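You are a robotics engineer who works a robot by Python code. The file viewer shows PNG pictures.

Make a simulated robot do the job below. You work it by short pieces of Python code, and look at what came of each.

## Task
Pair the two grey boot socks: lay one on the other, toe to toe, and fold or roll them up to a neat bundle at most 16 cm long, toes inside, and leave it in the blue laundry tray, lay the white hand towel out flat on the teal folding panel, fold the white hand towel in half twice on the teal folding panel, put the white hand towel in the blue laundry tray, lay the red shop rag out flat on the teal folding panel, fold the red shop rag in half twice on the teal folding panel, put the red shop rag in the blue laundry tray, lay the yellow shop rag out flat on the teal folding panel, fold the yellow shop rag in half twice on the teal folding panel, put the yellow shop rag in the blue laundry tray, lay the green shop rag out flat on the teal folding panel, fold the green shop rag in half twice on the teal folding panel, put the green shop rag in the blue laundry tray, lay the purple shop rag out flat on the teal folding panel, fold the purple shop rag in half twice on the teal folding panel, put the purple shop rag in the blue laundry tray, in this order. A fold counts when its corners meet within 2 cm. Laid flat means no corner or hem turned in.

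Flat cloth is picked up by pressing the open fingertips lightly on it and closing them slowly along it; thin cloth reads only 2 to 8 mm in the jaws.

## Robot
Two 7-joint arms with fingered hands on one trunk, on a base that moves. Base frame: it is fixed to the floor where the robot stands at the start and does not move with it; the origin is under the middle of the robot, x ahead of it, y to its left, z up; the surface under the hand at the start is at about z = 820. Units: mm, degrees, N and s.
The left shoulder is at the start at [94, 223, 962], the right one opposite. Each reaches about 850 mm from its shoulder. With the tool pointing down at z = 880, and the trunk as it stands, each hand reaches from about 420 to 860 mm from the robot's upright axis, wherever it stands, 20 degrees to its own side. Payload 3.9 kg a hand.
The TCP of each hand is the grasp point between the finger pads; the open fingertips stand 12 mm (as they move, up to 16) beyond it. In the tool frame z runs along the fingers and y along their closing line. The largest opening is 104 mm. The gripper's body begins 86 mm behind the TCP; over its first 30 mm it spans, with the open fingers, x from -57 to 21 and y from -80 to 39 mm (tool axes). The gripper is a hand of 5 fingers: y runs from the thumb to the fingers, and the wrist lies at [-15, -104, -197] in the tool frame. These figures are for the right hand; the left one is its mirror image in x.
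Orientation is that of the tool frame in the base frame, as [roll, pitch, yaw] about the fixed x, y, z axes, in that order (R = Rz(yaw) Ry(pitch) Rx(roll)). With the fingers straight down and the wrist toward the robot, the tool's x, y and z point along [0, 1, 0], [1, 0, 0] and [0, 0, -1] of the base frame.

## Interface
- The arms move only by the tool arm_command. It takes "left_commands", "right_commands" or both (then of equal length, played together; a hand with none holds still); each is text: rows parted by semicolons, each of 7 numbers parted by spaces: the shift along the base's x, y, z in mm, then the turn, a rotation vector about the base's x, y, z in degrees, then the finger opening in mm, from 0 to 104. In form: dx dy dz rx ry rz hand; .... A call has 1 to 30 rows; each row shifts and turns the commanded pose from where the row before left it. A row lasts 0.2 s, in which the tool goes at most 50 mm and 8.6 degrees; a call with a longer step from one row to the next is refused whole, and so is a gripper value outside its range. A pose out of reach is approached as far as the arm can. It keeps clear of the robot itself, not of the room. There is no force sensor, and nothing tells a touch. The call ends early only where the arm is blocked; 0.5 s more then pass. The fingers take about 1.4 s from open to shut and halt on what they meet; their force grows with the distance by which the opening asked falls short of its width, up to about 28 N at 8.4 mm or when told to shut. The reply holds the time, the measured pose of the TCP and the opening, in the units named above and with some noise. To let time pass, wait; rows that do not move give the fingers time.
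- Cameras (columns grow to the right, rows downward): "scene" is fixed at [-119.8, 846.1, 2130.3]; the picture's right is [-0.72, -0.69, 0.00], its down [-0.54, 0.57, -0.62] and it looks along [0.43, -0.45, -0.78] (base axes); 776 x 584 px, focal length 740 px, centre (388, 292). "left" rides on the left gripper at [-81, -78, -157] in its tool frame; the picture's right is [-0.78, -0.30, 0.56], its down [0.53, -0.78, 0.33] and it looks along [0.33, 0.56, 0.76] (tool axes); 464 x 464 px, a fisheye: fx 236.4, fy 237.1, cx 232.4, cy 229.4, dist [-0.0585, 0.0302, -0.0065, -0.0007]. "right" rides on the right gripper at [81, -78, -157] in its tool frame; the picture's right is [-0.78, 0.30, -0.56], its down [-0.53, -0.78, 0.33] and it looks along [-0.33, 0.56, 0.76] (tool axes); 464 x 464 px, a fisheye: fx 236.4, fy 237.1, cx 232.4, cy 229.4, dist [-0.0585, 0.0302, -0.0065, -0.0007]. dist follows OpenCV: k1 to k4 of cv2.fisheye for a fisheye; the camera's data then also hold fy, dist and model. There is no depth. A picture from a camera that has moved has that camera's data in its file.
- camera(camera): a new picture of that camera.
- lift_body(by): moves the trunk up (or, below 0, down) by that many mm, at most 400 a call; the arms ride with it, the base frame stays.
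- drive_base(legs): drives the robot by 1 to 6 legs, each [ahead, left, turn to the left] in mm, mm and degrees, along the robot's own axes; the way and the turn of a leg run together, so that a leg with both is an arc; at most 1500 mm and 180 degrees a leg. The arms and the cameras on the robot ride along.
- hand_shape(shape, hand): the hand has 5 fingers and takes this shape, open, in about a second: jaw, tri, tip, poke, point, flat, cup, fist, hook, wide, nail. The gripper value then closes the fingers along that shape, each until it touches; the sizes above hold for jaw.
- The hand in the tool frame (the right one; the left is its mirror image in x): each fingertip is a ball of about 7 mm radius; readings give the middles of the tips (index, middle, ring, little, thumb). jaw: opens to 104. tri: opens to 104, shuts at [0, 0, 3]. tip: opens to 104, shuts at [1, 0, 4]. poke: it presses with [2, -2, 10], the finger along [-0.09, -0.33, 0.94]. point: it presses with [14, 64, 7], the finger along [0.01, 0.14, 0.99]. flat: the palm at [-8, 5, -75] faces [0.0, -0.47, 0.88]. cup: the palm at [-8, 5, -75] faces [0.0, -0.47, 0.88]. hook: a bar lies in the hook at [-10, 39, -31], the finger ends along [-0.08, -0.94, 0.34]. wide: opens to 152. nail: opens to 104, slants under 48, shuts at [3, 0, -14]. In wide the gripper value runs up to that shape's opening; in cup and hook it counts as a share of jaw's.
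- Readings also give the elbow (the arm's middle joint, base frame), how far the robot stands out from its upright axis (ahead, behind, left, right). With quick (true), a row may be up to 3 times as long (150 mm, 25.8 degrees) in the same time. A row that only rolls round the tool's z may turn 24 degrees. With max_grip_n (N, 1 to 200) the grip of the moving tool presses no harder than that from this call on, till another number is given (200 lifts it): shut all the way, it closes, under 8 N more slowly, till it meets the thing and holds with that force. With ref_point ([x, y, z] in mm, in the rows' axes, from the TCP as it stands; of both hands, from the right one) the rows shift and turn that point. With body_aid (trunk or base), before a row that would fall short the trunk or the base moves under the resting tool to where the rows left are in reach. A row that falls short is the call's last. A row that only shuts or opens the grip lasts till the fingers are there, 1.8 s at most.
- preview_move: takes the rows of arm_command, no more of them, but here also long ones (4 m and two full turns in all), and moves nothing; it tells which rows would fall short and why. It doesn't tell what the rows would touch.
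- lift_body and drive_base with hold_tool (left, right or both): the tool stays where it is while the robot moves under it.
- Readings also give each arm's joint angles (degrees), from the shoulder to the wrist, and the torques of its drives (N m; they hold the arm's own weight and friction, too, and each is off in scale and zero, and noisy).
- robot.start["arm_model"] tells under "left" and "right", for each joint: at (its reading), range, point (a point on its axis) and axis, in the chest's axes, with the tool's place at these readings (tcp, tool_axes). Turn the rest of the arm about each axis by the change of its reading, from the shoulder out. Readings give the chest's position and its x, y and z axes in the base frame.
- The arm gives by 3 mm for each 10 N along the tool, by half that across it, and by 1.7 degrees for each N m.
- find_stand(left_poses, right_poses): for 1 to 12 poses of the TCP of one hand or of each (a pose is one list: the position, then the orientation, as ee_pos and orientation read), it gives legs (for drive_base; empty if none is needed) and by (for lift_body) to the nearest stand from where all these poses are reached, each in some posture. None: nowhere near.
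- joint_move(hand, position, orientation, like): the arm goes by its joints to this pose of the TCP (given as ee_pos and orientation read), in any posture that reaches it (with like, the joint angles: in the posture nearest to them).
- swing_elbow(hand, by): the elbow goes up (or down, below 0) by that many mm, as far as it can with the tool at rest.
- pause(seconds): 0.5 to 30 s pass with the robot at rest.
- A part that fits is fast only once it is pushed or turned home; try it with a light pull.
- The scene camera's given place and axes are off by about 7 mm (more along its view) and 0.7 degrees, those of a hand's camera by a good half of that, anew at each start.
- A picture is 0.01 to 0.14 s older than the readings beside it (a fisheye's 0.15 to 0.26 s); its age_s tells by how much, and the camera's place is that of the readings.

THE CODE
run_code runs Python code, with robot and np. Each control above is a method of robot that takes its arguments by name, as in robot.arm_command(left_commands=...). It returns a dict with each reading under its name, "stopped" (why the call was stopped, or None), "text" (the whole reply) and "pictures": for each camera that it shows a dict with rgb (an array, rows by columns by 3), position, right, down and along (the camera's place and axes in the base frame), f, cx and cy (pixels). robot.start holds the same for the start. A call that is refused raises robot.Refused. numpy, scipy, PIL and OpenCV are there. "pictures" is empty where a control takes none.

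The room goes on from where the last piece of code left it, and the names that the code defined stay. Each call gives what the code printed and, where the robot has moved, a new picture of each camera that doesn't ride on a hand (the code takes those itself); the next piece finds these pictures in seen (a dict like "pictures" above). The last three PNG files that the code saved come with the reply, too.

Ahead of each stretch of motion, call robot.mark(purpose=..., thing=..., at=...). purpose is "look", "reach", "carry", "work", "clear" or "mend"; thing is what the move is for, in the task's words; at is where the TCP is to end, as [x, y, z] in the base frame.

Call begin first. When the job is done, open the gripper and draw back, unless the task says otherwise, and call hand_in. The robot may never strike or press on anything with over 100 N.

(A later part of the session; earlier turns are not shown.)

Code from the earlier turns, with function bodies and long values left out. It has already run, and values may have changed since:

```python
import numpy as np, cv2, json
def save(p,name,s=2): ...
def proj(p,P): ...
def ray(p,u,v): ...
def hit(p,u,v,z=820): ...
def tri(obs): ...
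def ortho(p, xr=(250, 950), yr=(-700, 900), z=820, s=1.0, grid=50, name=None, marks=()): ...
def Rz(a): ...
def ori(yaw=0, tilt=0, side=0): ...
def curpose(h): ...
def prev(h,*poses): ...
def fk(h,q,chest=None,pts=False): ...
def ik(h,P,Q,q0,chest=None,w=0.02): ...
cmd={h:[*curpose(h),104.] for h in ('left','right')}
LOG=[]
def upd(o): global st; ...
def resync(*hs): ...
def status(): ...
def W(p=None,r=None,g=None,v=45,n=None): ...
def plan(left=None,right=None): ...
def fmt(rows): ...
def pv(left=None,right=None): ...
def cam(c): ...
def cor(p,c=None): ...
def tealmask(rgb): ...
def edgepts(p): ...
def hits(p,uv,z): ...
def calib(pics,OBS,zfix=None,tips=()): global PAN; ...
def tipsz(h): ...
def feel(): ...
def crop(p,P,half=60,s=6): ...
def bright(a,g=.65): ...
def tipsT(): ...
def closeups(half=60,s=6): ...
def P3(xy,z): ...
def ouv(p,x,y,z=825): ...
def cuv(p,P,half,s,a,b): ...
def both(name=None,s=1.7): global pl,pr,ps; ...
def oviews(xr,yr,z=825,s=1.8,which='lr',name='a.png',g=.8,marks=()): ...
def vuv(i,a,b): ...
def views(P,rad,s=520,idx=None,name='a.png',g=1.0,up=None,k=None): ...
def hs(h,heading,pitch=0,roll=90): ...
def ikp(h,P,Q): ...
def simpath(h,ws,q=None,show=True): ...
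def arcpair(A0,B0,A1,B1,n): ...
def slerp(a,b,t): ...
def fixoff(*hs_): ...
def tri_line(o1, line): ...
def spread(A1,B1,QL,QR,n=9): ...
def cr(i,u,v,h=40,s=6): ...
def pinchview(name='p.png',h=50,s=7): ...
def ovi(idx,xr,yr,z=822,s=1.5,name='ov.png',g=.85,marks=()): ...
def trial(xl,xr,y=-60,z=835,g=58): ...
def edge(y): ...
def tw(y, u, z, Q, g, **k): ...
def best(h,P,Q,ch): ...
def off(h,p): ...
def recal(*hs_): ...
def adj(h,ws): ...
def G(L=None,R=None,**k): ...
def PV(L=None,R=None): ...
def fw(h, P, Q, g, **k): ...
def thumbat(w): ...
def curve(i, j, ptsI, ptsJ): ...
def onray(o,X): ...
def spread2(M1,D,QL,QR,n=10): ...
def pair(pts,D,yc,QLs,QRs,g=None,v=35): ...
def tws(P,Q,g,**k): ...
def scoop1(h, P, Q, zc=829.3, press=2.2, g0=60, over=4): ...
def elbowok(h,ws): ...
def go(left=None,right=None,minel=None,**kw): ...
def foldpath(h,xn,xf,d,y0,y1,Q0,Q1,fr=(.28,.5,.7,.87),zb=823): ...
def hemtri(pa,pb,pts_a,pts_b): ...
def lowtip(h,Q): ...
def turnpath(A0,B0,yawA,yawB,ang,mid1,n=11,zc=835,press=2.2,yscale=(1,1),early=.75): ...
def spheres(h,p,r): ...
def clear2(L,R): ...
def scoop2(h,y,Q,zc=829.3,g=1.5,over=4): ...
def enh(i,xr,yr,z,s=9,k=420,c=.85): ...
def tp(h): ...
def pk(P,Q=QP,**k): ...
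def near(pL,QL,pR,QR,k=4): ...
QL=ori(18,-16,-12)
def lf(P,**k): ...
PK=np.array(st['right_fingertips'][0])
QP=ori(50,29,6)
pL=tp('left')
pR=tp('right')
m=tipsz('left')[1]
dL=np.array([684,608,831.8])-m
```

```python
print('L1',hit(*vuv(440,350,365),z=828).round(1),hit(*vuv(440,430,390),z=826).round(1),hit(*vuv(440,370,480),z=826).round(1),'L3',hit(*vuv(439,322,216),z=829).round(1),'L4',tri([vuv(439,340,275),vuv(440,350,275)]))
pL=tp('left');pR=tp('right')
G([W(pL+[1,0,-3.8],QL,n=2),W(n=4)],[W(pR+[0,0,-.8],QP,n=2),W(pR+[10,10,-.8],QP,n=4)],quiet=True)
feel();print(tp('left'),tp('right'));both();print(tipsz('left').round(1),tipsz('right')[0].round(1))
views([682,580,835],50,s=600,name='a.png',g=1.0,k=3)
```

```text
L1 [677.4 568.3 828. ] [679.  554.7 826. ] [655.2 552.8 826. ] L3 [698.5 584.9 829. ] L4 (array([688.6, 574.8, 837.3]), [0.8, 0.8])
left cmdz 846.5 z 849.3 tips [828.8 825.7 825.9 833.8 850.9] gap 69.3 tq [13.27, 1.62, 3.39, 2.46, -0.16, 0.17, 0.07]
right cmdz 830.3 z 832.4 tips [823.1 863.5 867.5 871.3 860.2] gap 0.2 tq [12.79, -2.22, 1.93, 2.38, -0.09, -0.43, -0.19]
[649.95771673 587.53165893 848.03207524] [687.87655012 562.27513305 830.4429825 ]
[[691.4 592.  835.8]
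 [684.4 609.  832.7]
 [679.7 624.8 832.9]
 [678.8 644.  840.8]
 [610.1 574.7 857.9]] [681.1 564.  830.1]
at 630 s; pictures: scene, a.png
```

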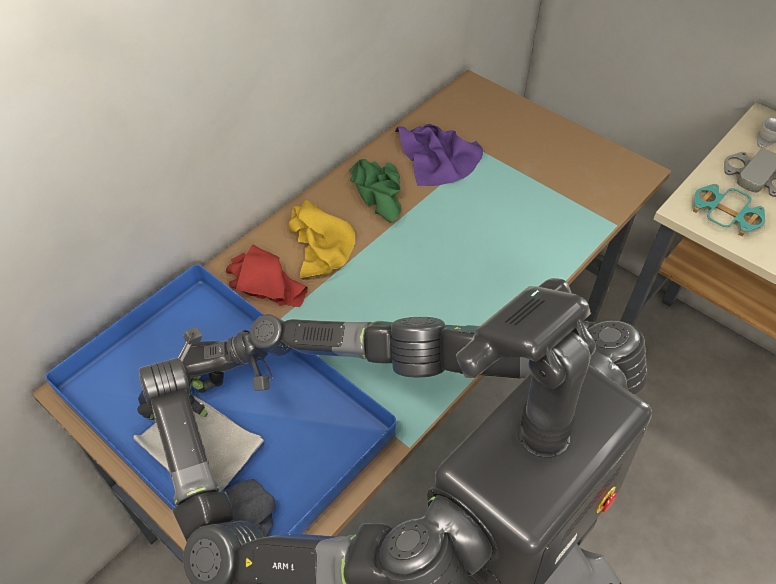

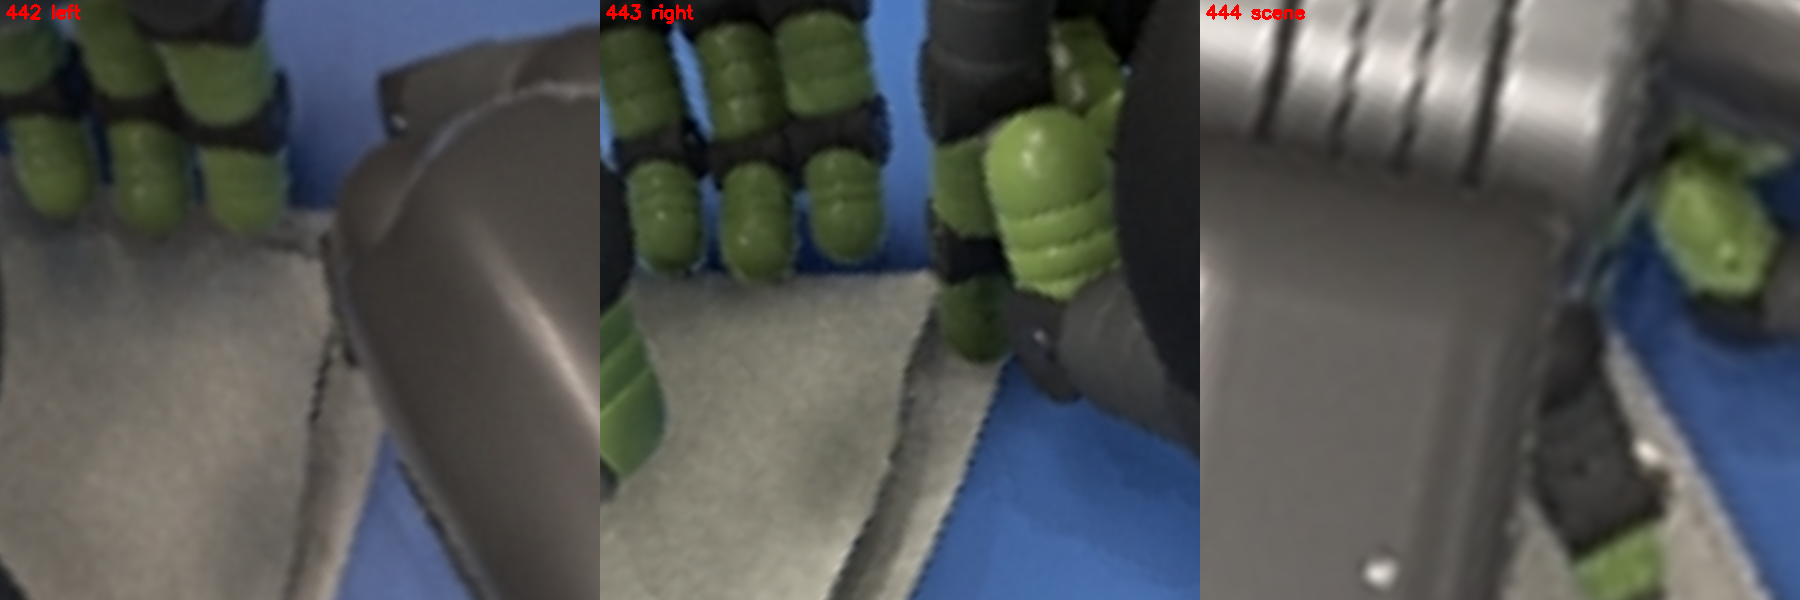

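```python
status();tipsT()
pR=tp('right')
QP2=ori(46,30,6);tip=pR+QP.apply(PK)
R=[pk(tip+[5,4,0],QP2,n=4)]
print(PV(None,R),near(cmd['left'][0],QL,R[-1]['p'],QP2))
```

```text
left [650.7 587.4 849.3] err [ 0.7 -0.1  2.8] ang 0.7 gap 69.3 elbow [307.0, 729.0, 1003.0] q [62, 31, -45, 70, 47, -80, 47]
right [684.3 563.2 832.4] err [-3.6  0.9  2.1] ang 0.1 gap 0.2 elbow [334.0, 271.0, 1047.0] q [73, -23, -60, 6, 118, -26, -71]
[[-7.5, 42.3, 4.1], [11.2, 41.7, 3.6], [27.2, 42.0, -0.1], [43.5, 44.8, -12.7], [1.0, -43.3, 2.8]] [[2.8, -2.3, 1.6], [-9.5, -3.9, -46.9], [-24.8, -7.8, -55.3], [-36.9, -8.8, -61.5], [6.5, -3.2, -41.1]]
right maxerr 5 min elbow z 1040 min wrist z 947 q [72, -22, -70, 8, 126, -19, -68] elbow [328.0, 271.0, 1040.0] wrist [583.0, 406.0, 947.0]
every row is in reach [(8, 4, 4), (12, 2, 4), (22, 2, 2), (23, 4, 6)]
at 630 s; pictures: scene
```

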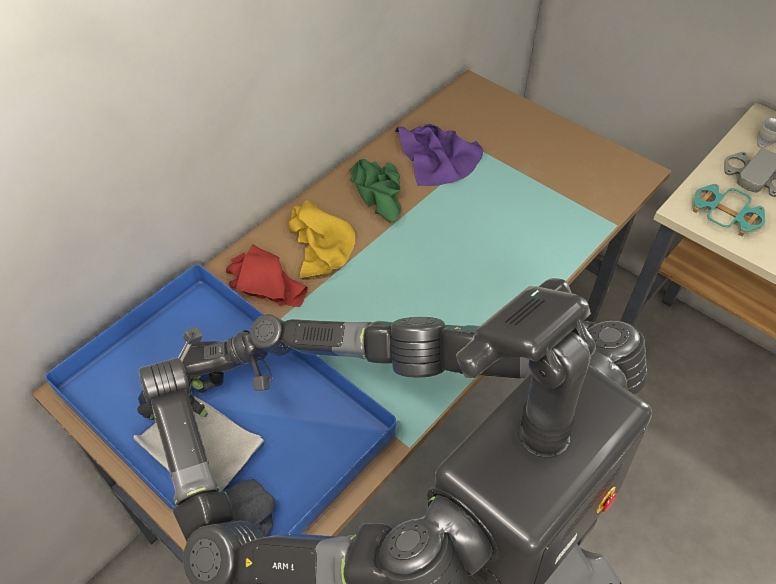

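```python
pL=tp('left')
cmd['right'][0]=cmd['right'][0]+[0,0,0]
G([W(pL+[-7,-11,0],QL,n=4)],None,quiet=True)
feel();both();print(tipsz('left').round(1),tipsz('right')[0].round(1))
views([682,575,835],50,s=600,name='a.png',g=1.0,k=3)
```

```text
left cmdz 846.5 z 851.3 tips [831.  826.6 827.2 836.  852.7] gap 69.9 tq [11.36, 1.85, 2.72, 3.02, 0.58, -0.04, 0.08]
right cmdz 830.3 z 832.9 tips [821.9 864.  868.  871.8 860.7] gap 0.2 tq [11.81, -1.97, 1.32, 2.24, -0.2, -0.33, -0.21]
[[687.4 582.4 838. ]
 [681.5 600.2 833.6]
 [678.4 616.  834.2]
 [674.6 634.4 843. ]
 [606.  564.9 859.7]] [680.3 563.7 828.9]
at 632 s; pictures: scene, a.png
```

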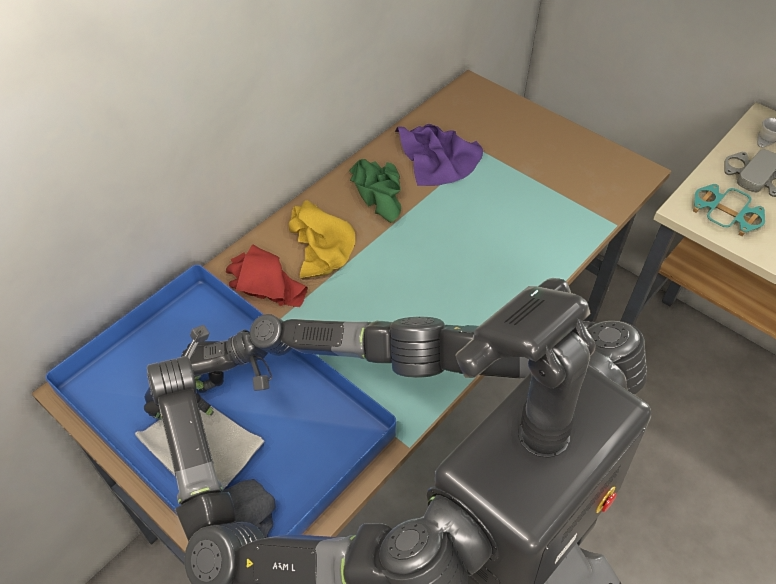

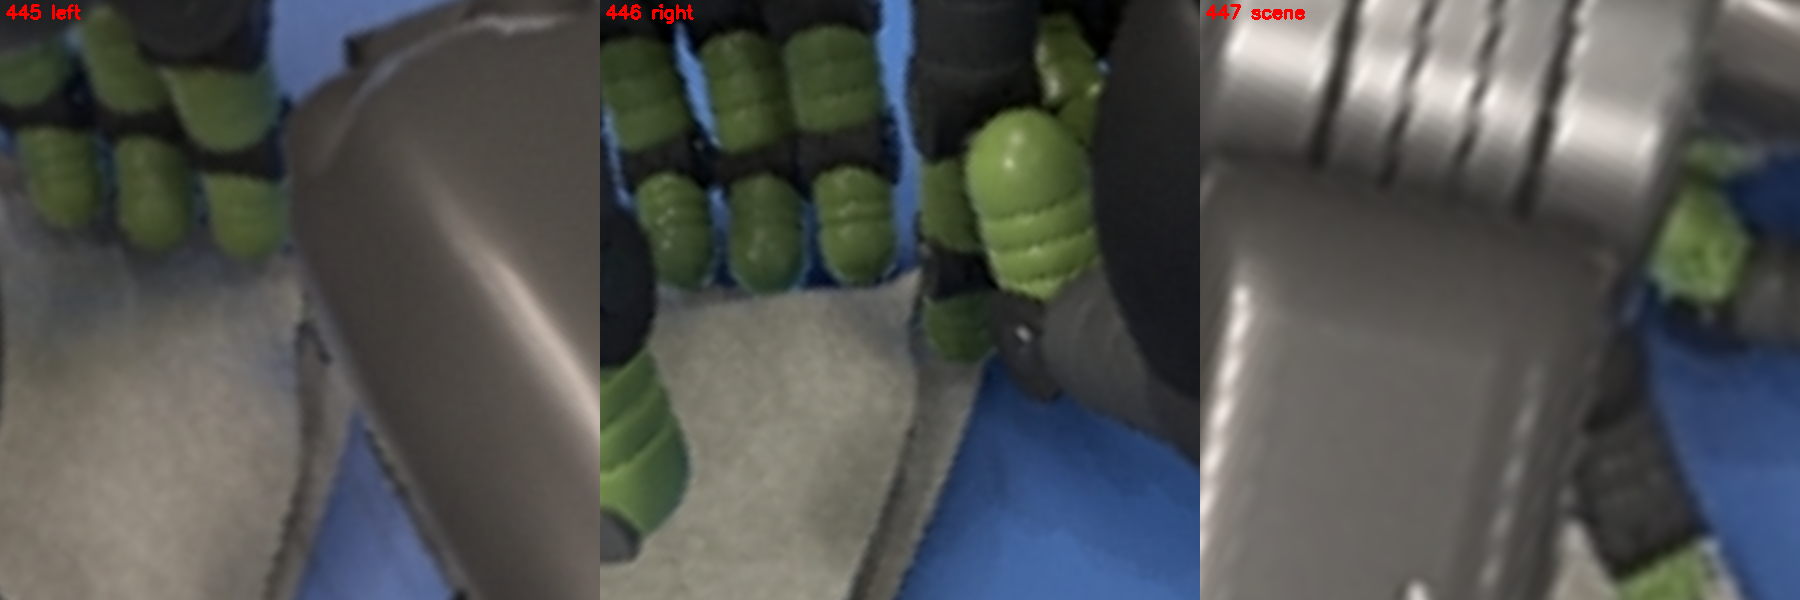

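```python
pL=tp('left');pR=tp('right')
G([W(n=3),W(pL+[0,0,14],QL,n=2),W(pL+[6,6,30],QL,n=1)],[W(pR+[-5,-3,12],QP,n=2),W(pR+[-16,-26,32],QP,n=2),W(n=2)],quiet=True)
recal();both();print(tipsz('left').round(1),tipsz('right')[0].round(1))
views([685,572,832],50,s=600,name='a.png',g=1.0,k=3)
oviews((440,780),(480,780),z=830,s=2.0,which='lrs',name='b.png')
```

```text
[[689.5 586.7 862.1]
 [682.4 604.4 858.2]
 [677.  620.  858.1]
 [676.9 638.8 866.9]
 [608.4 569.7 885.2]] [666.2 537.  858.8]
at 634 s; pictures: scene, a.png, b.png
```

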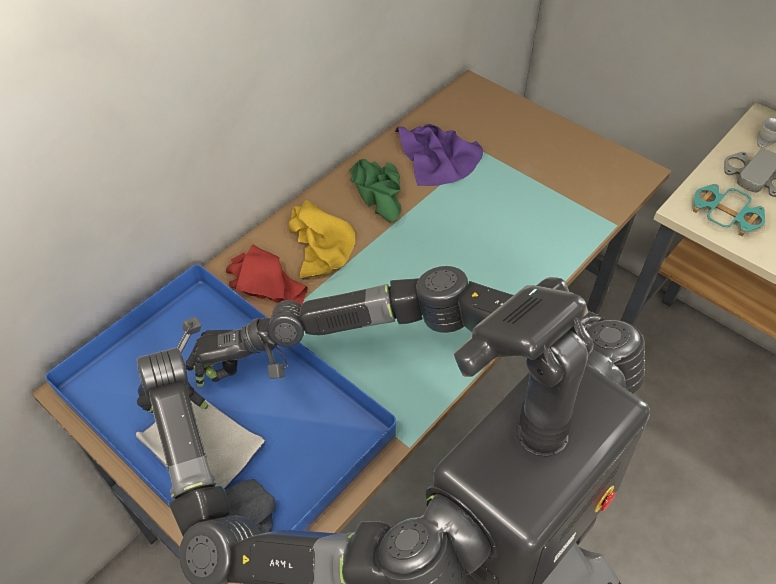

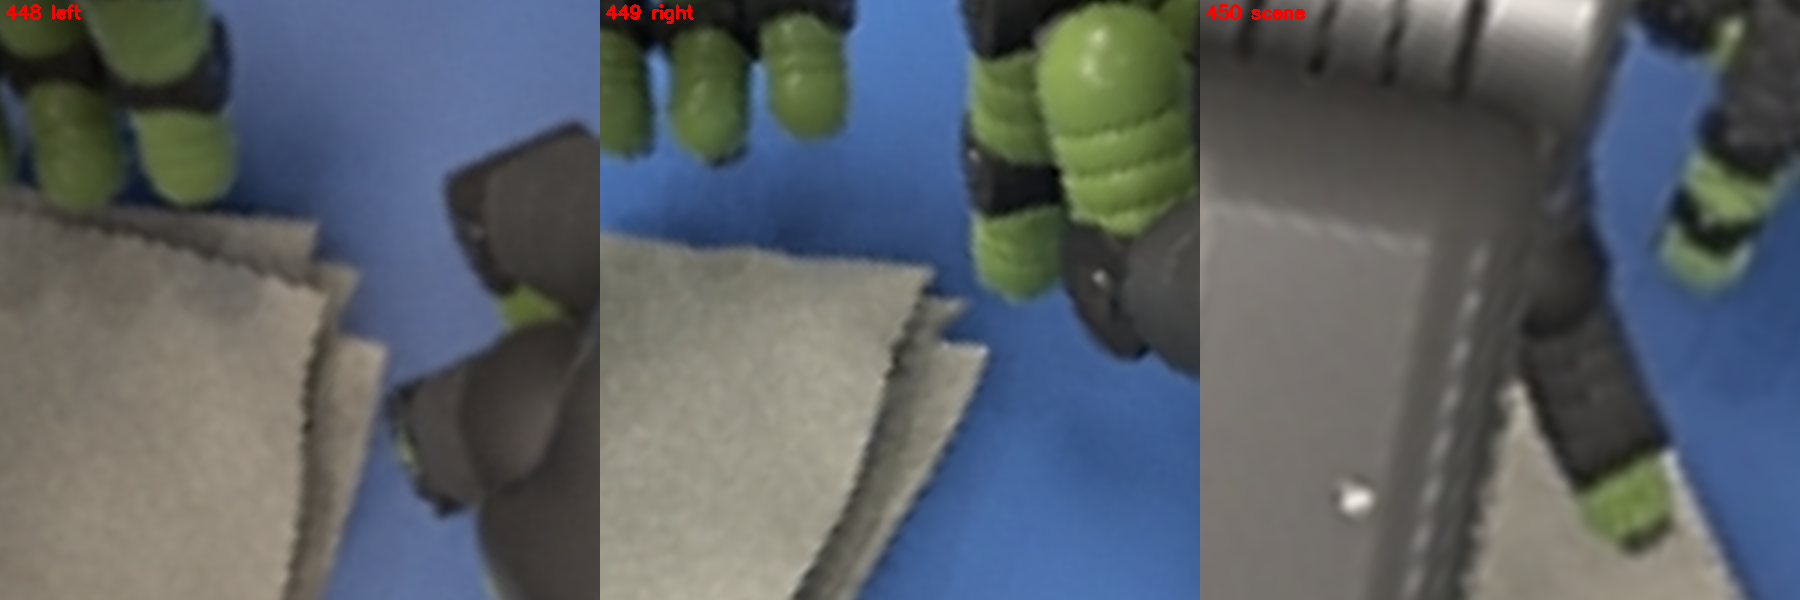

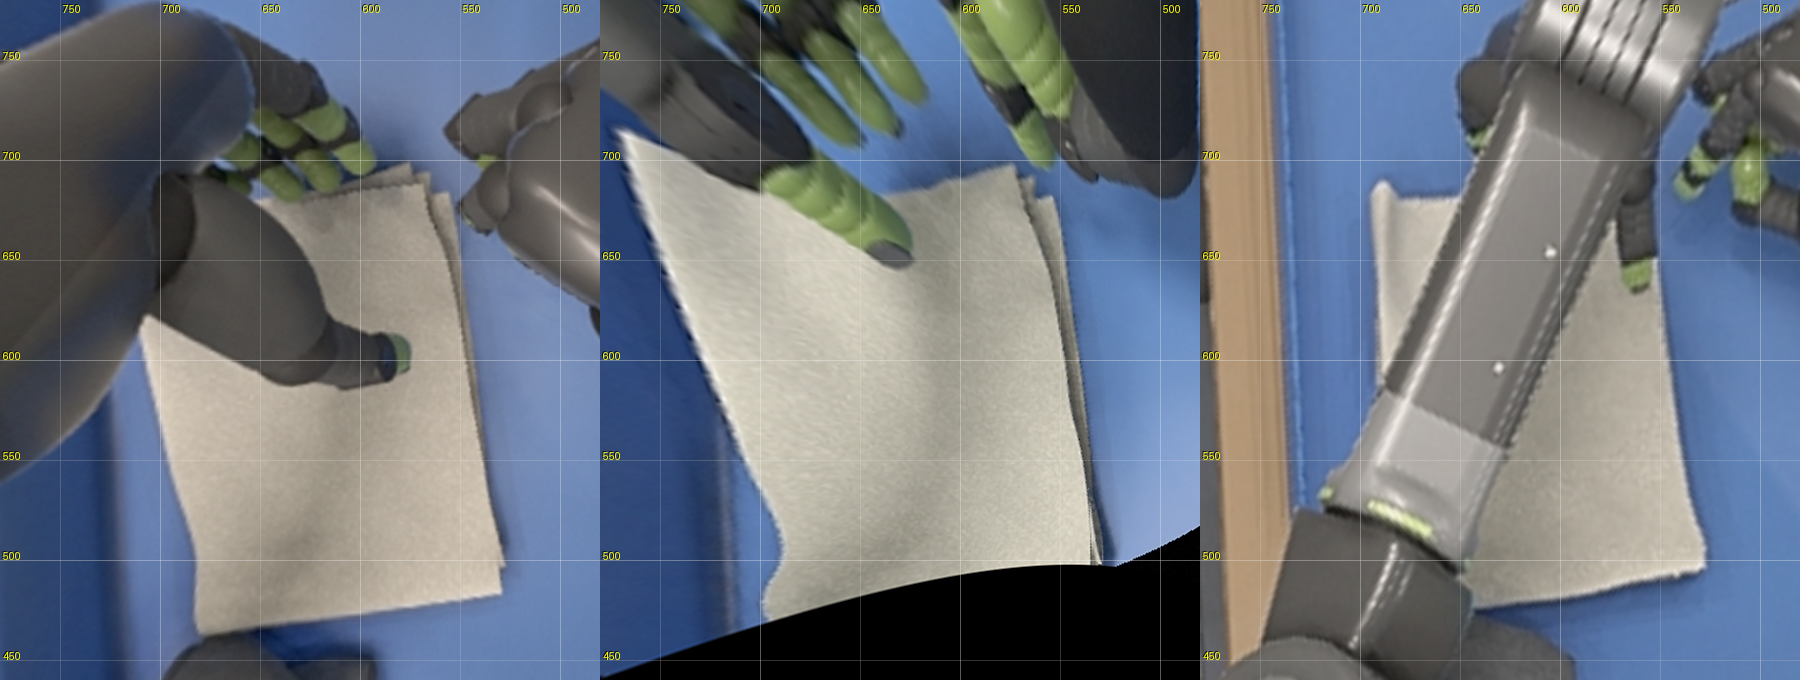

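```python
import itertools
C=dict(L1=tri([vuv(448,387,348),vuv(449,389,348)]),L2=tri([vuv(448,360,270),vuv(449,368,299)]),L4=tri([vuv(448,328,295),vuv(449,336,270)]))
print(C)
P={k:v[0] for k,v in C.items()};P['L3']=hit(*vuv(448,319,222),z=P['L2'][2]+2)
for a,b in itertools.combinations(P,2): print(a,b,np.linalg.norm(P[a]-P[b]).round(1),(P[a]-P[b]).round(1))
views([668,685,845],50,s=600,name='a.png',g=1.0,k=3)
```

```text
{'L1': (array([684.5, 555.4, 827.6]), [0.4, 0.4]), 'L2': (array([695. , 565.1, 827.6]), [0.4, 0.4]), 'L4': (array([686.6, 566.3, 838.5]), [0.8, 0.8])}
L1 L2 14.3 [-10.5  -9.7   0. ]
L1 L4 15.6 [ -2.1 -10.9 -10.9]
L1 L3 24.7 [-14.8 -19.7  -2. ]
L2 L4 13.8 [  8.4  -1.2 -10.9]
L2 L3 11.0 [ -4.3 -10.   -2. ]
L4 L3 17.8 [-12.7  -8.8   8.9]
at 634 s; pictures: a.png
```

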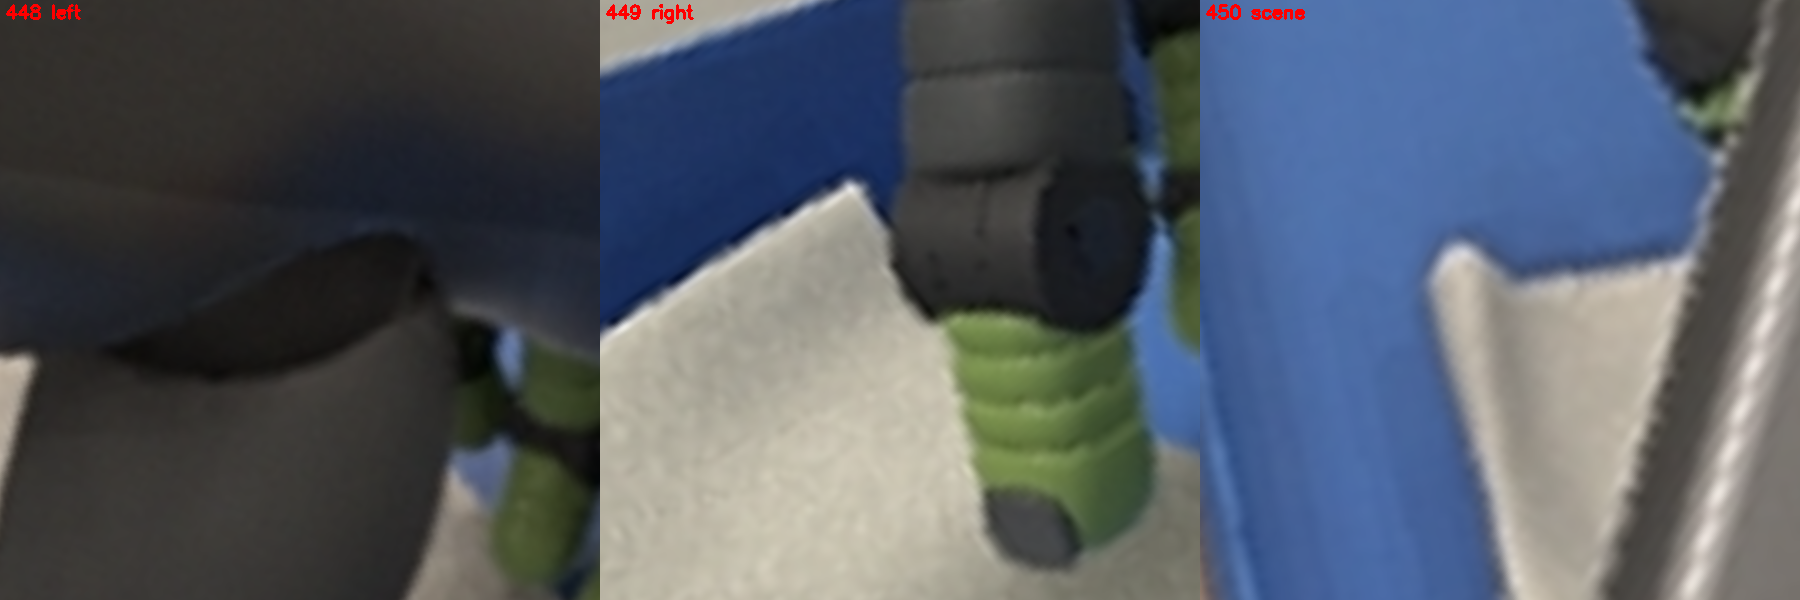

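```python
PK=np.array([2.1,0.1,3.2]);QP=ori(48,30,6)
L=[lf([688,599,840],n=2),lf([688,599,830.5],n=2),W(n=1),lf([677,592,830.5],n=4)];R=[pk([679.5,555.5,840],QP,n=2),pk([679.5,555.5,828.8],QP,n=2),W(n=1),W(n=4)]
print(PV(L,R),clear2(L,R))
G(L,R,quiet=True);feel();print(tipsz('left').round(1),tipsz('right')[0].round(1))
pL=tp('left');pR=tp('right')
G([W(n=2),W(pL+[2,0,14],QL,n=2),W(pL+[10,10,30],QL,n=1)],[W(pR+[-5,-3,12],QP,n=2),W(pR+[-16,-22,32],QP,n=2),W(n=1)],quiet=True)
recal();both()
views([685,572,832],50,s=600,name='a.png',g=1.0,k=3)
```

```text
left maxerr 0 min elbow z 997 min wrist z 1059 q [61, 30, -44, 72, 46, -82, 49] elbow [308.0, 725.0, 997.0] wrist [581.0, 609.0, 1059.0]
right maxerr 0 min elbow z 1019 min wrist z 948 q [70, -12, -76, 29, 109, -17, -45] elbow [345.0, 213.0, 1019.0] wrist [581.0, 389.0, 948.0]
every row is in reach (4, 8)
left cmdz 848.1 z 849.3 tips [828.6 824.8 825.7 833.6 851. ] gap 69.5 tq [14.17, 2.55, 4.17, 3.26, 0.11, 0.12, 0.07]
right cmdz 831.8 z 833.2 tips [824.  863.6 867.5 871.2 860.1] gap 0.2 tq [12.84, -1.78, 3.3, 1.58, -0.08, -0.18, -0.17]
[[684.  573.9 835.6]
 [677.  591.6 831.8]
 [673.8 606.5 832.7]
 [671.4 625.9 840.6]
 [602.7 556.7 858. ]] [680.  557.4 831. ]
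at 638 s; pictures: scene, a.png
```

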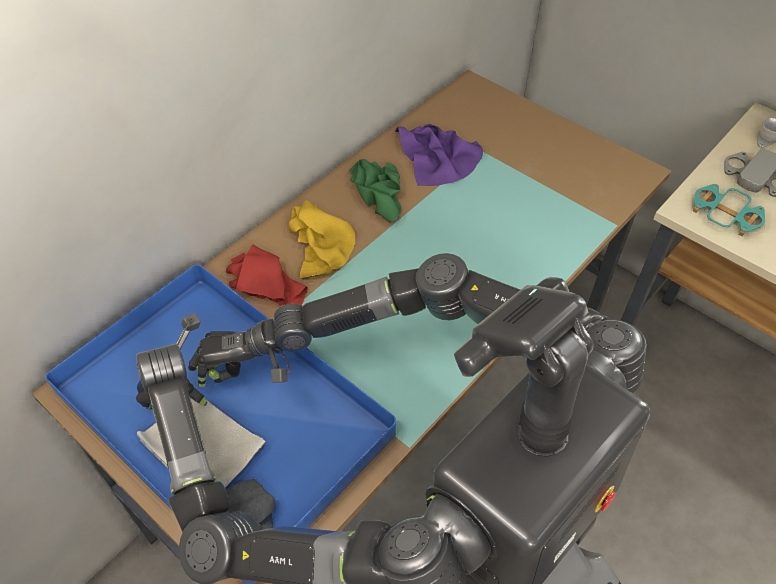

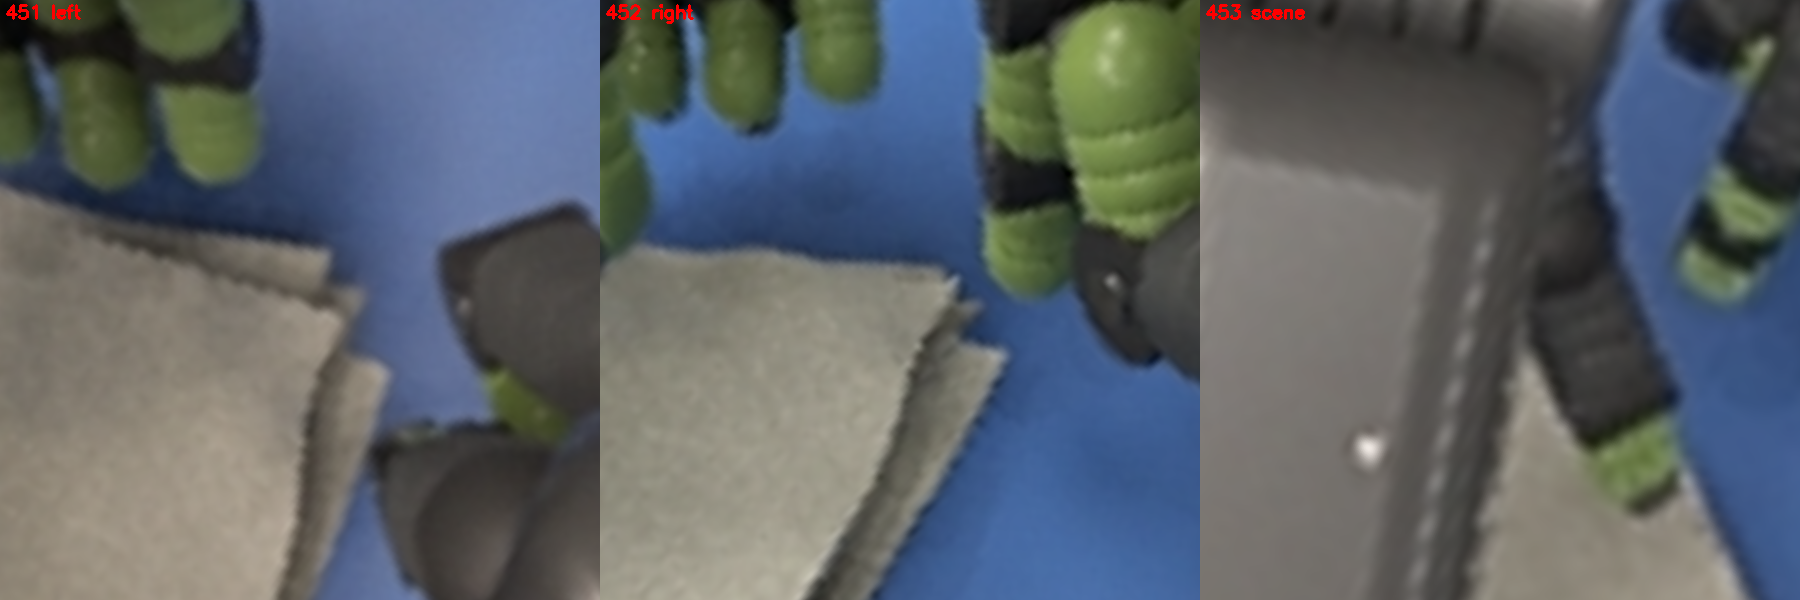

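```python
C=dict(L1=tri([vuv(451,390,372),vuv(452,408,353)]),L2=tri([vuv(451,365,289),vuv(452,384,303)]),L4=tri([vuv(451,343,318),vuv(452,358,281)]),L3=tri([vuv(451,332,252),vuv(452,344,268)]))
print(C)
P={k:v[0] for k,v in C.items()}
for a,b in itertools.combinations(P,2): print(a,b,np.linalg.norm(P[a]-P[b]).round(1),(P[a]-P[b]).round(1))
oviews((440,780),(480,780),z=830,s=2.0,which='lrs',name='b.png')
```

```text
{'L1': (array([681.9, 552.1, 828.9]), [1.5, 1.5]), 'L2': (array([692.8, 562.1, 829.1]), [1.6, 1.6]), 'L4': (array([684.8, 562. , 838.4]), [1.4, 1.4]), 'L3': (array([695. , 569.9, 832.8]), [0.9, 0.9])}
L1 L2 14.8 [-10.9 -10.   -0.2]
L1 L4 14.0 [-2.9 -9.9 -9.5]
L1 L3 22.4 [-13.1 -17.8  -3.9]
L2 L4 12.3 [ 8.   0.1 -9.3]
L2 L3 8.9 [-2.2 -7.8 -3.7]
L4 L3 14.1 [-10.2  -7.9   5.6]
at 638 s; pictures: b.png
```

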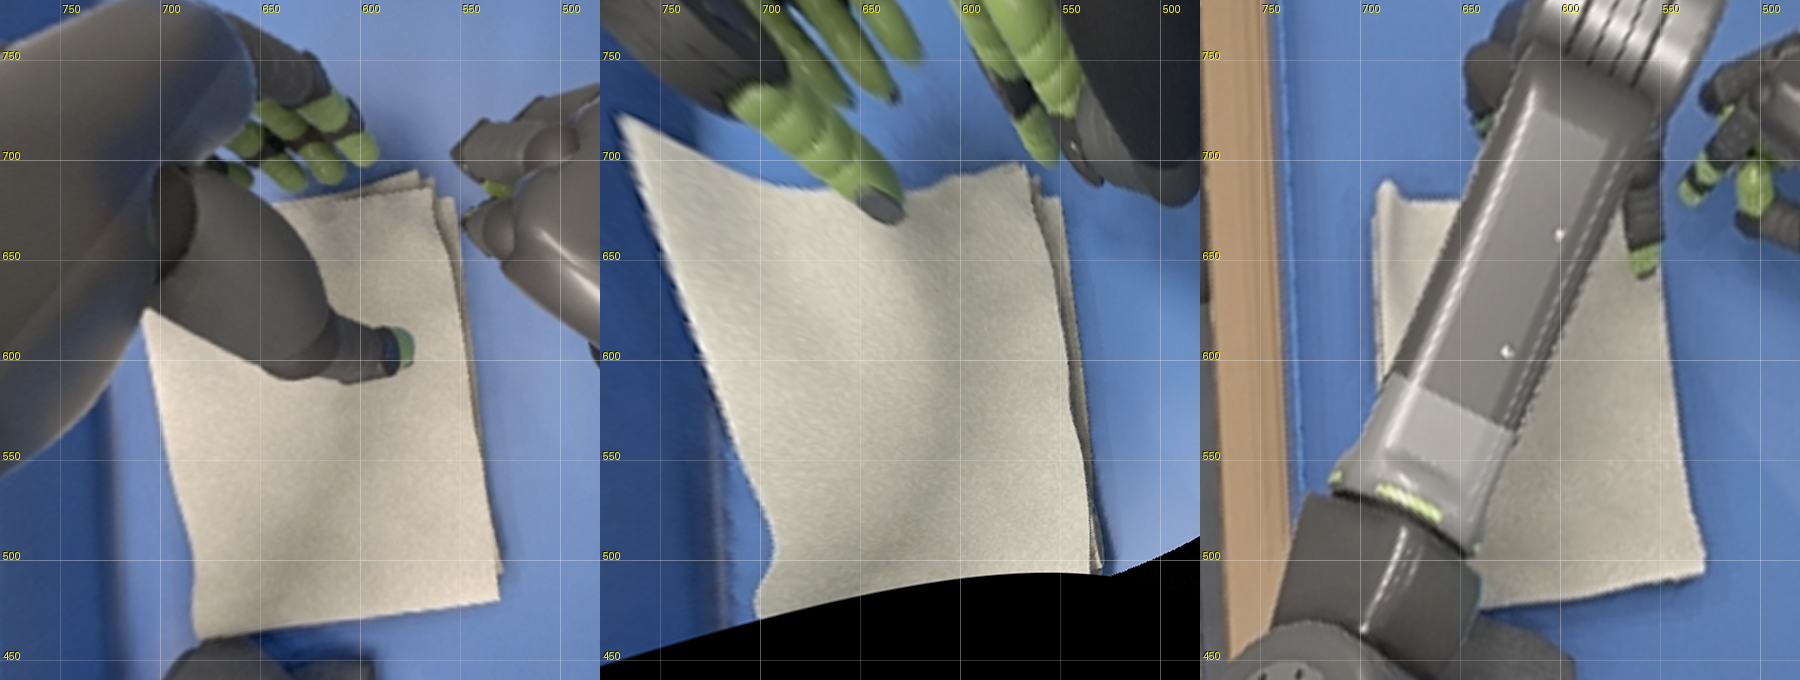

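```python
QI=ori(-6,-16,0);IF=np.array([-6.4,42.3,4.1])
def li(P,**k): return W(np.array(P,float)-QI.apply(IF),QI,None,**k)
L=[li([693,581,842],n=3),li([693,581,830.3],n=2),W(n=1),li([689,568,830.3],n=5)];R=[pk([677.5,551,840],QP,n=3),pk([677.5,551,828.8],QP,n=2),W(n=1),W(n=5)]
print(PV(L,R),clear2(L,R),near(L[-1]['p'],QI,R[1]['p'],QP))
G(L[:3],R[:3],quiet=True);feel();print(tipsz('left').round(1),tipsz('right')[0].round(1));both()
views([685,572,832],50,s=600,name='a.png',g=1.0,k=3)
```

```text
left maxerr 0 min elbow z 1019 min wrist z 1064 q [67, 27, -52, 63, 50, -80, 19] elbow [328.0, 710.0, 1021.0] wrist [606.0, 598.0, 1064.0]
right maxerr 0 min elbow z 1017 min wrist z 949 q [70, -10, -77, 32, 105, -16, -40] elbow [346.0, 203.0, 1017.0] wrist [579.0, 385.0, 949.0]
every row is in reach (3, 11) [(3, 4, 4), (16, 2, 2), (16, 4, 5), (17, 2, 4)]
left cmdz 846.1 z 847.3 tips [824.9 824.9 828.7 840.2 849.4] gap 71.1 tq [15.8, 2.57, 4.37, 3.29, -0.26, 0.32, -0.09]
right cmdz 832.9 z 834.3 tips [825.2 864.8 868.7 872.4 861.3] gap 0.2 tq [14.66, -1.77, 4.37, 1.5, 0.15, 0.25, -0.09]
[[693.7 580.8 831.9]
 [695.8 598.7 831.9]
 [699.8 612.9 835.7]
 [706.4 629.3 847.2]
 [613.2 596.9 856.4]] [677.7 553.1 832.2]
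at 640 s; pictures: scene, a.png
```

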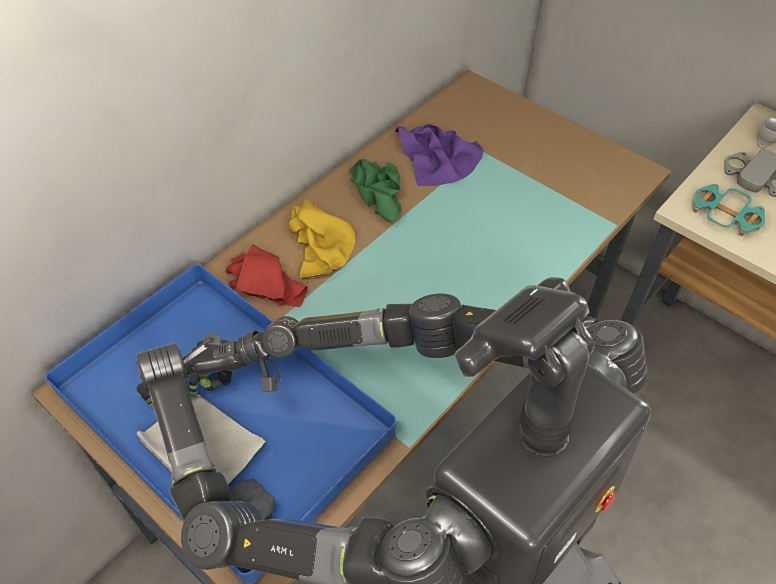

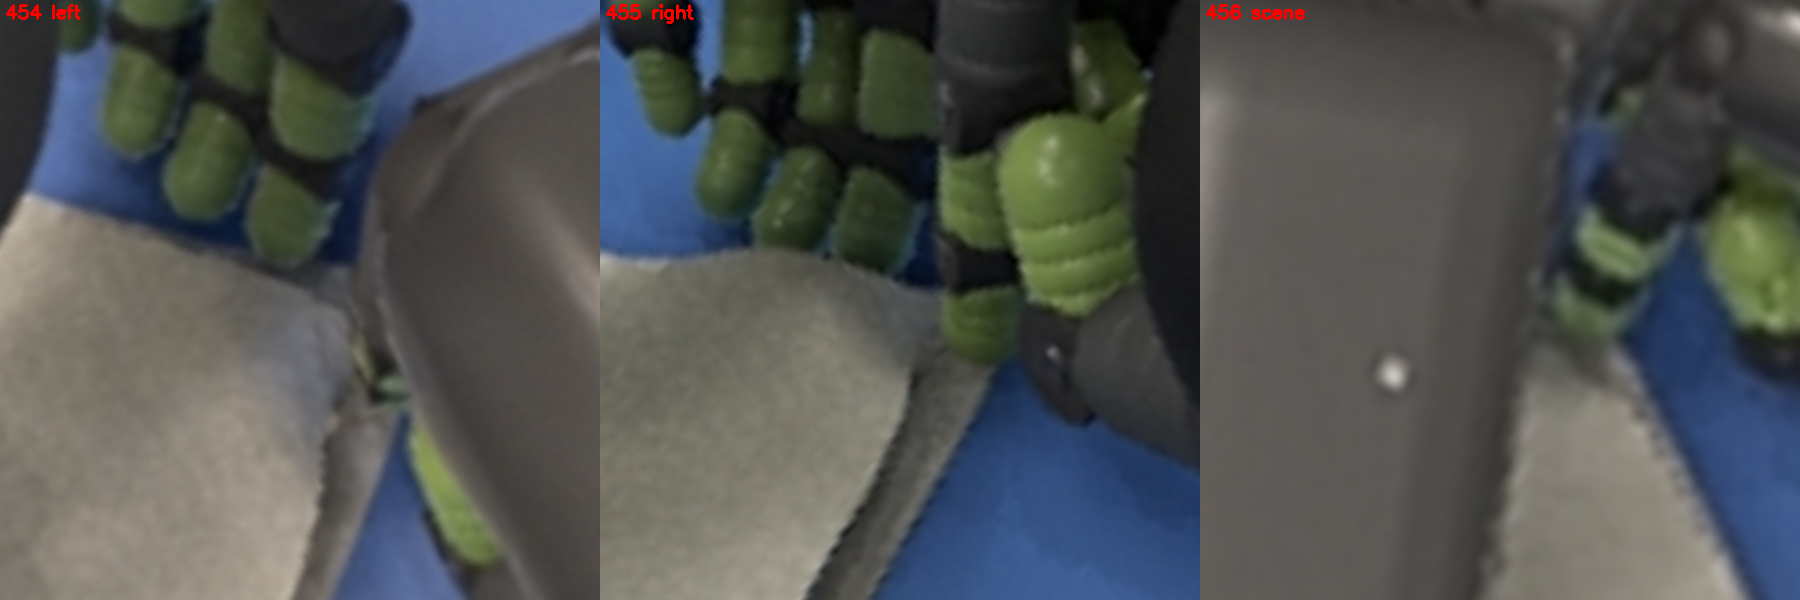

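```python
pL=tp('left');pR=tp('right')
G([W(pL+[0,0,-1.2],QI,n=1),W(pL+[-6,-13,-1.2],QI,n=5)],[W(pR+[0,0,-1.2],QP,n=1),W(n=5)],quiet=True);feel();print(tipsz('left').round(1),tipsz('right')[0].round(1));both();i2=len(LOG)-3
pL=tp('left');pR=tp('right')
G([W(n=2),W(pL+[2,0,14],QI,n=2),W(pL+[10,14,30],QI,n=1)],[W(pR+[-5,-3,12],QP,n=2),W(pR+[-16,-22,32],QP,n=2),W(n=1)],quiet=True)
recal();both()
views([685,565,832],50,s=600,idx=[i2,i2+1,i2+2,i2+3,i2+4,i2+5],name='a.png',g=1.0,k=3)
```

```text
Traceback (most recent call last):
  File "code242", line 2, in <module>
    G([W(pL+[0,0,-1.2],QI,n=1),W(pL+[-6,-13,-1.2],QI,n=5)],[W(pR+[0,0,-1.2],QP,n=1),W(n=5)],quiet=True);feel();print(tipsz('left').round(1),tipsz('right')[0].round(1));both();i2=len(LOG)-3
    ~^^^^^^^^^^^^^^^^^^^^^^^^^^^^^^^^^^^^^^^^^^^^^^^^^^^^^^^^^^^^^^^^^^^^^^^^^^^^^^^^^^^^^^^^^^^^^^^^^^
  File "code140", line 9, in G
    def G(L=None,R=None,**k): return go(adj('left',L),adj('right',R),**k)
                                     ~~^^^^^^^^^^^^^^^^^^^^^^^^^^^^^^^^^^
  File "code157", line 12, in go
    if ws: elbowok(h,ws)
           ~~~~~~~^^^^^^
  File "code157", line 9, in elbowok
    if np.hypot(dx,dz)<(100 if t==0 else 72): raise RuntimeError('%s arm near the table: %s'%(h,E.round()))
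                                              ^^^^^^^^^^^^^^^^^^^^^^^^^^^^^^^^^^^^^^^^^^^^^^^^^^^^^^^^^^^^^
RuntimeError: right arm near the table: [579. 385. 948.]
at 640 s; pictures: none, as the robot has not moved
```

```python
pL=tp('left');tip=tp('right')+QP.apply(PK);QP=ori(48,29,6)
G([W(pL+[0,0,-1.2],QI,n=1),W(pL+[-6,-13,-1.2],QI,n=5)],[pk(tip+[0,0,-1.2],QP,n=1),W(n=5)],quiet=True);feel();print(tipsz('left').round(1),tipsz('right')[0].round(1));both();i2=len(LOG)-3
pL=tp('left');pR=tp('right')
G([W(n=2),W(pL+[2,0,14],QI,n=2),W(pL+[10,14,30],QI,n=1)],[W(pR+[-5,-3,12],QP,n=2),W(pR+[-16,-22,32],QP,n=2),W(n=1)],quiet=True)
recal();both()
views([685,565,832],50,s=600,idx=[i2,i2+1,i2+2,i2+3,i2+4,i2+5],name='a.png',g=1.0,k=3)
```

```text
left cmdz 844.8 z 846.7 tips [825.1 824.4 828.3 839.8 848.6] gap 71.1 tq [14.83, 0.67, 3.5, 3.65, 0.3, 0.27, 0.01]
right cmdz 831.7 z 834.5 tips [824.4 865.3 869.3 873.1 861.8] gap 0.2 tq [13.52, -1.22, 3.67, 2.13, -0.01, -0.12, -0.14]
[[687.6 572.3 832.1]
 [690.1 589.8 831.4]
 [693.5 603.7 835.3]
 [700.  620.1 846.8]
 [607.  587.1 855.6]] [675.5 550.9 831.4]
at 644 s; pictures: scene, a.png
```

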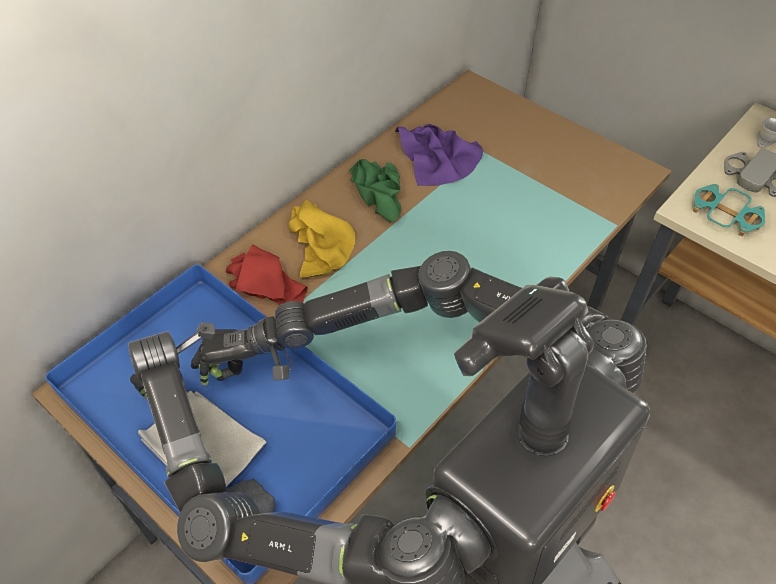

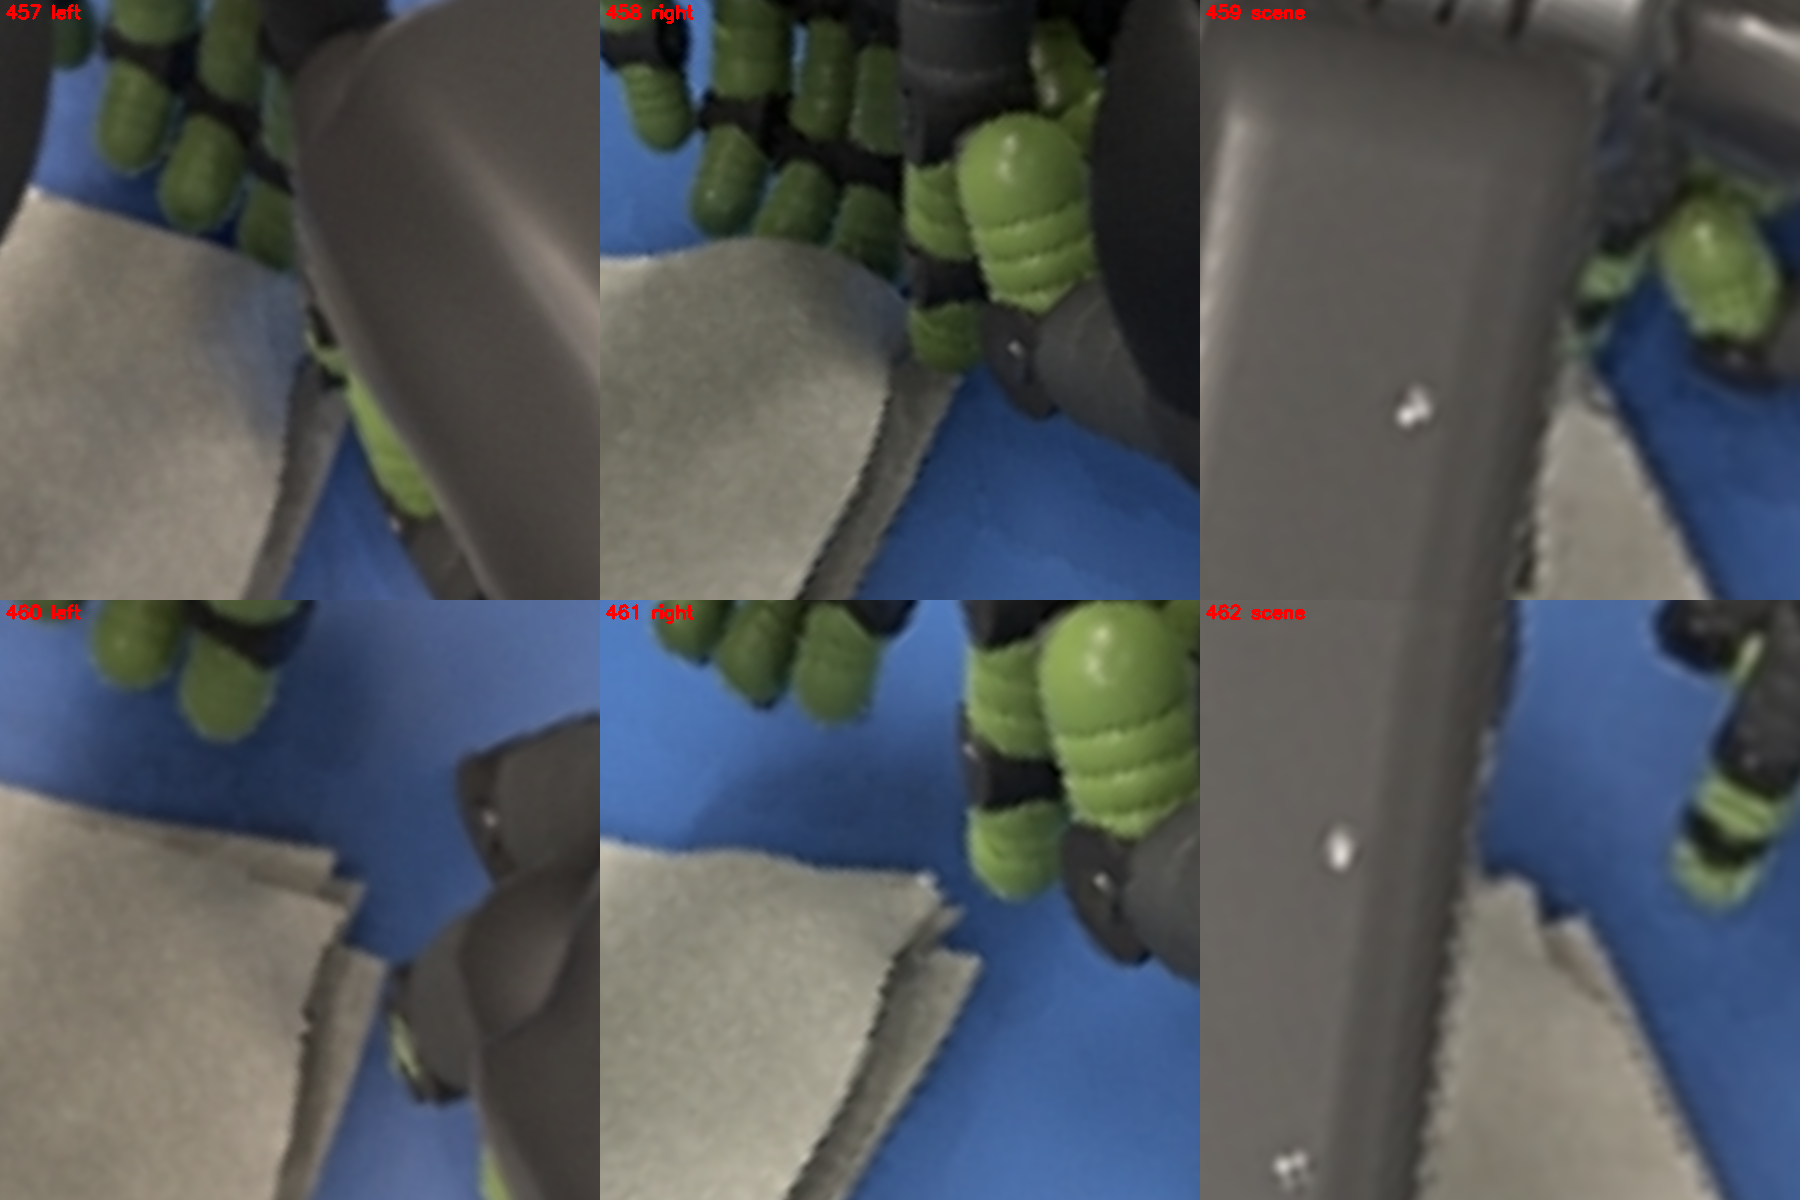

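```python
C=dict(L1=tri([vuv(460,387,362),vuv(461,383,360)]),L2=tri([vuv(460,365,283),vuv(461,364,309)]),L4=tri([vuv(460,350,308),vuv(461,342,298)]),L3=tri([vuv(460,335,250),vuv(461,330,276)]))
print(C)
P={k:v[0] for k,v in C.items()}
for a,b in itertools.combinations(P,2): print(a,b,np.linalg.norm(P[a]-P[b]).round(1),(P[a]-P[b]).round(1))
oviews((440,780),(480,780),z=830,s=2.0,which='lrs',name='b.png')
```

```text
{'L1': (array([682.6, 548.2, 826.2]), [0.3, 0.3]), 'L2': (array([693.8, 557.4, 826.5]), [0.3, 0.3]), 'L4': (array([686.3, 556.9, 833.7]), [0.6, 0.6]), 'L3': (array([695.6, 564.3, 830.3]), [0.7, 0.7])}
L1 L2 14.5 [-11.2  -9.2  -0.3]
L1 L4 12.1 [-3.7 -8.7 -7.5]
L1 L3 21.1 [-13.  -16.1  -4.1]
L2 L4 10.4 [ 7.5  0.5 -7.2]
L2 L3 8.1 [-1.8 -6.9 -3.8]
L4 L3 12.4 [-9.3 -7.4  3.4]
at 644 s; pictures: b.png
```

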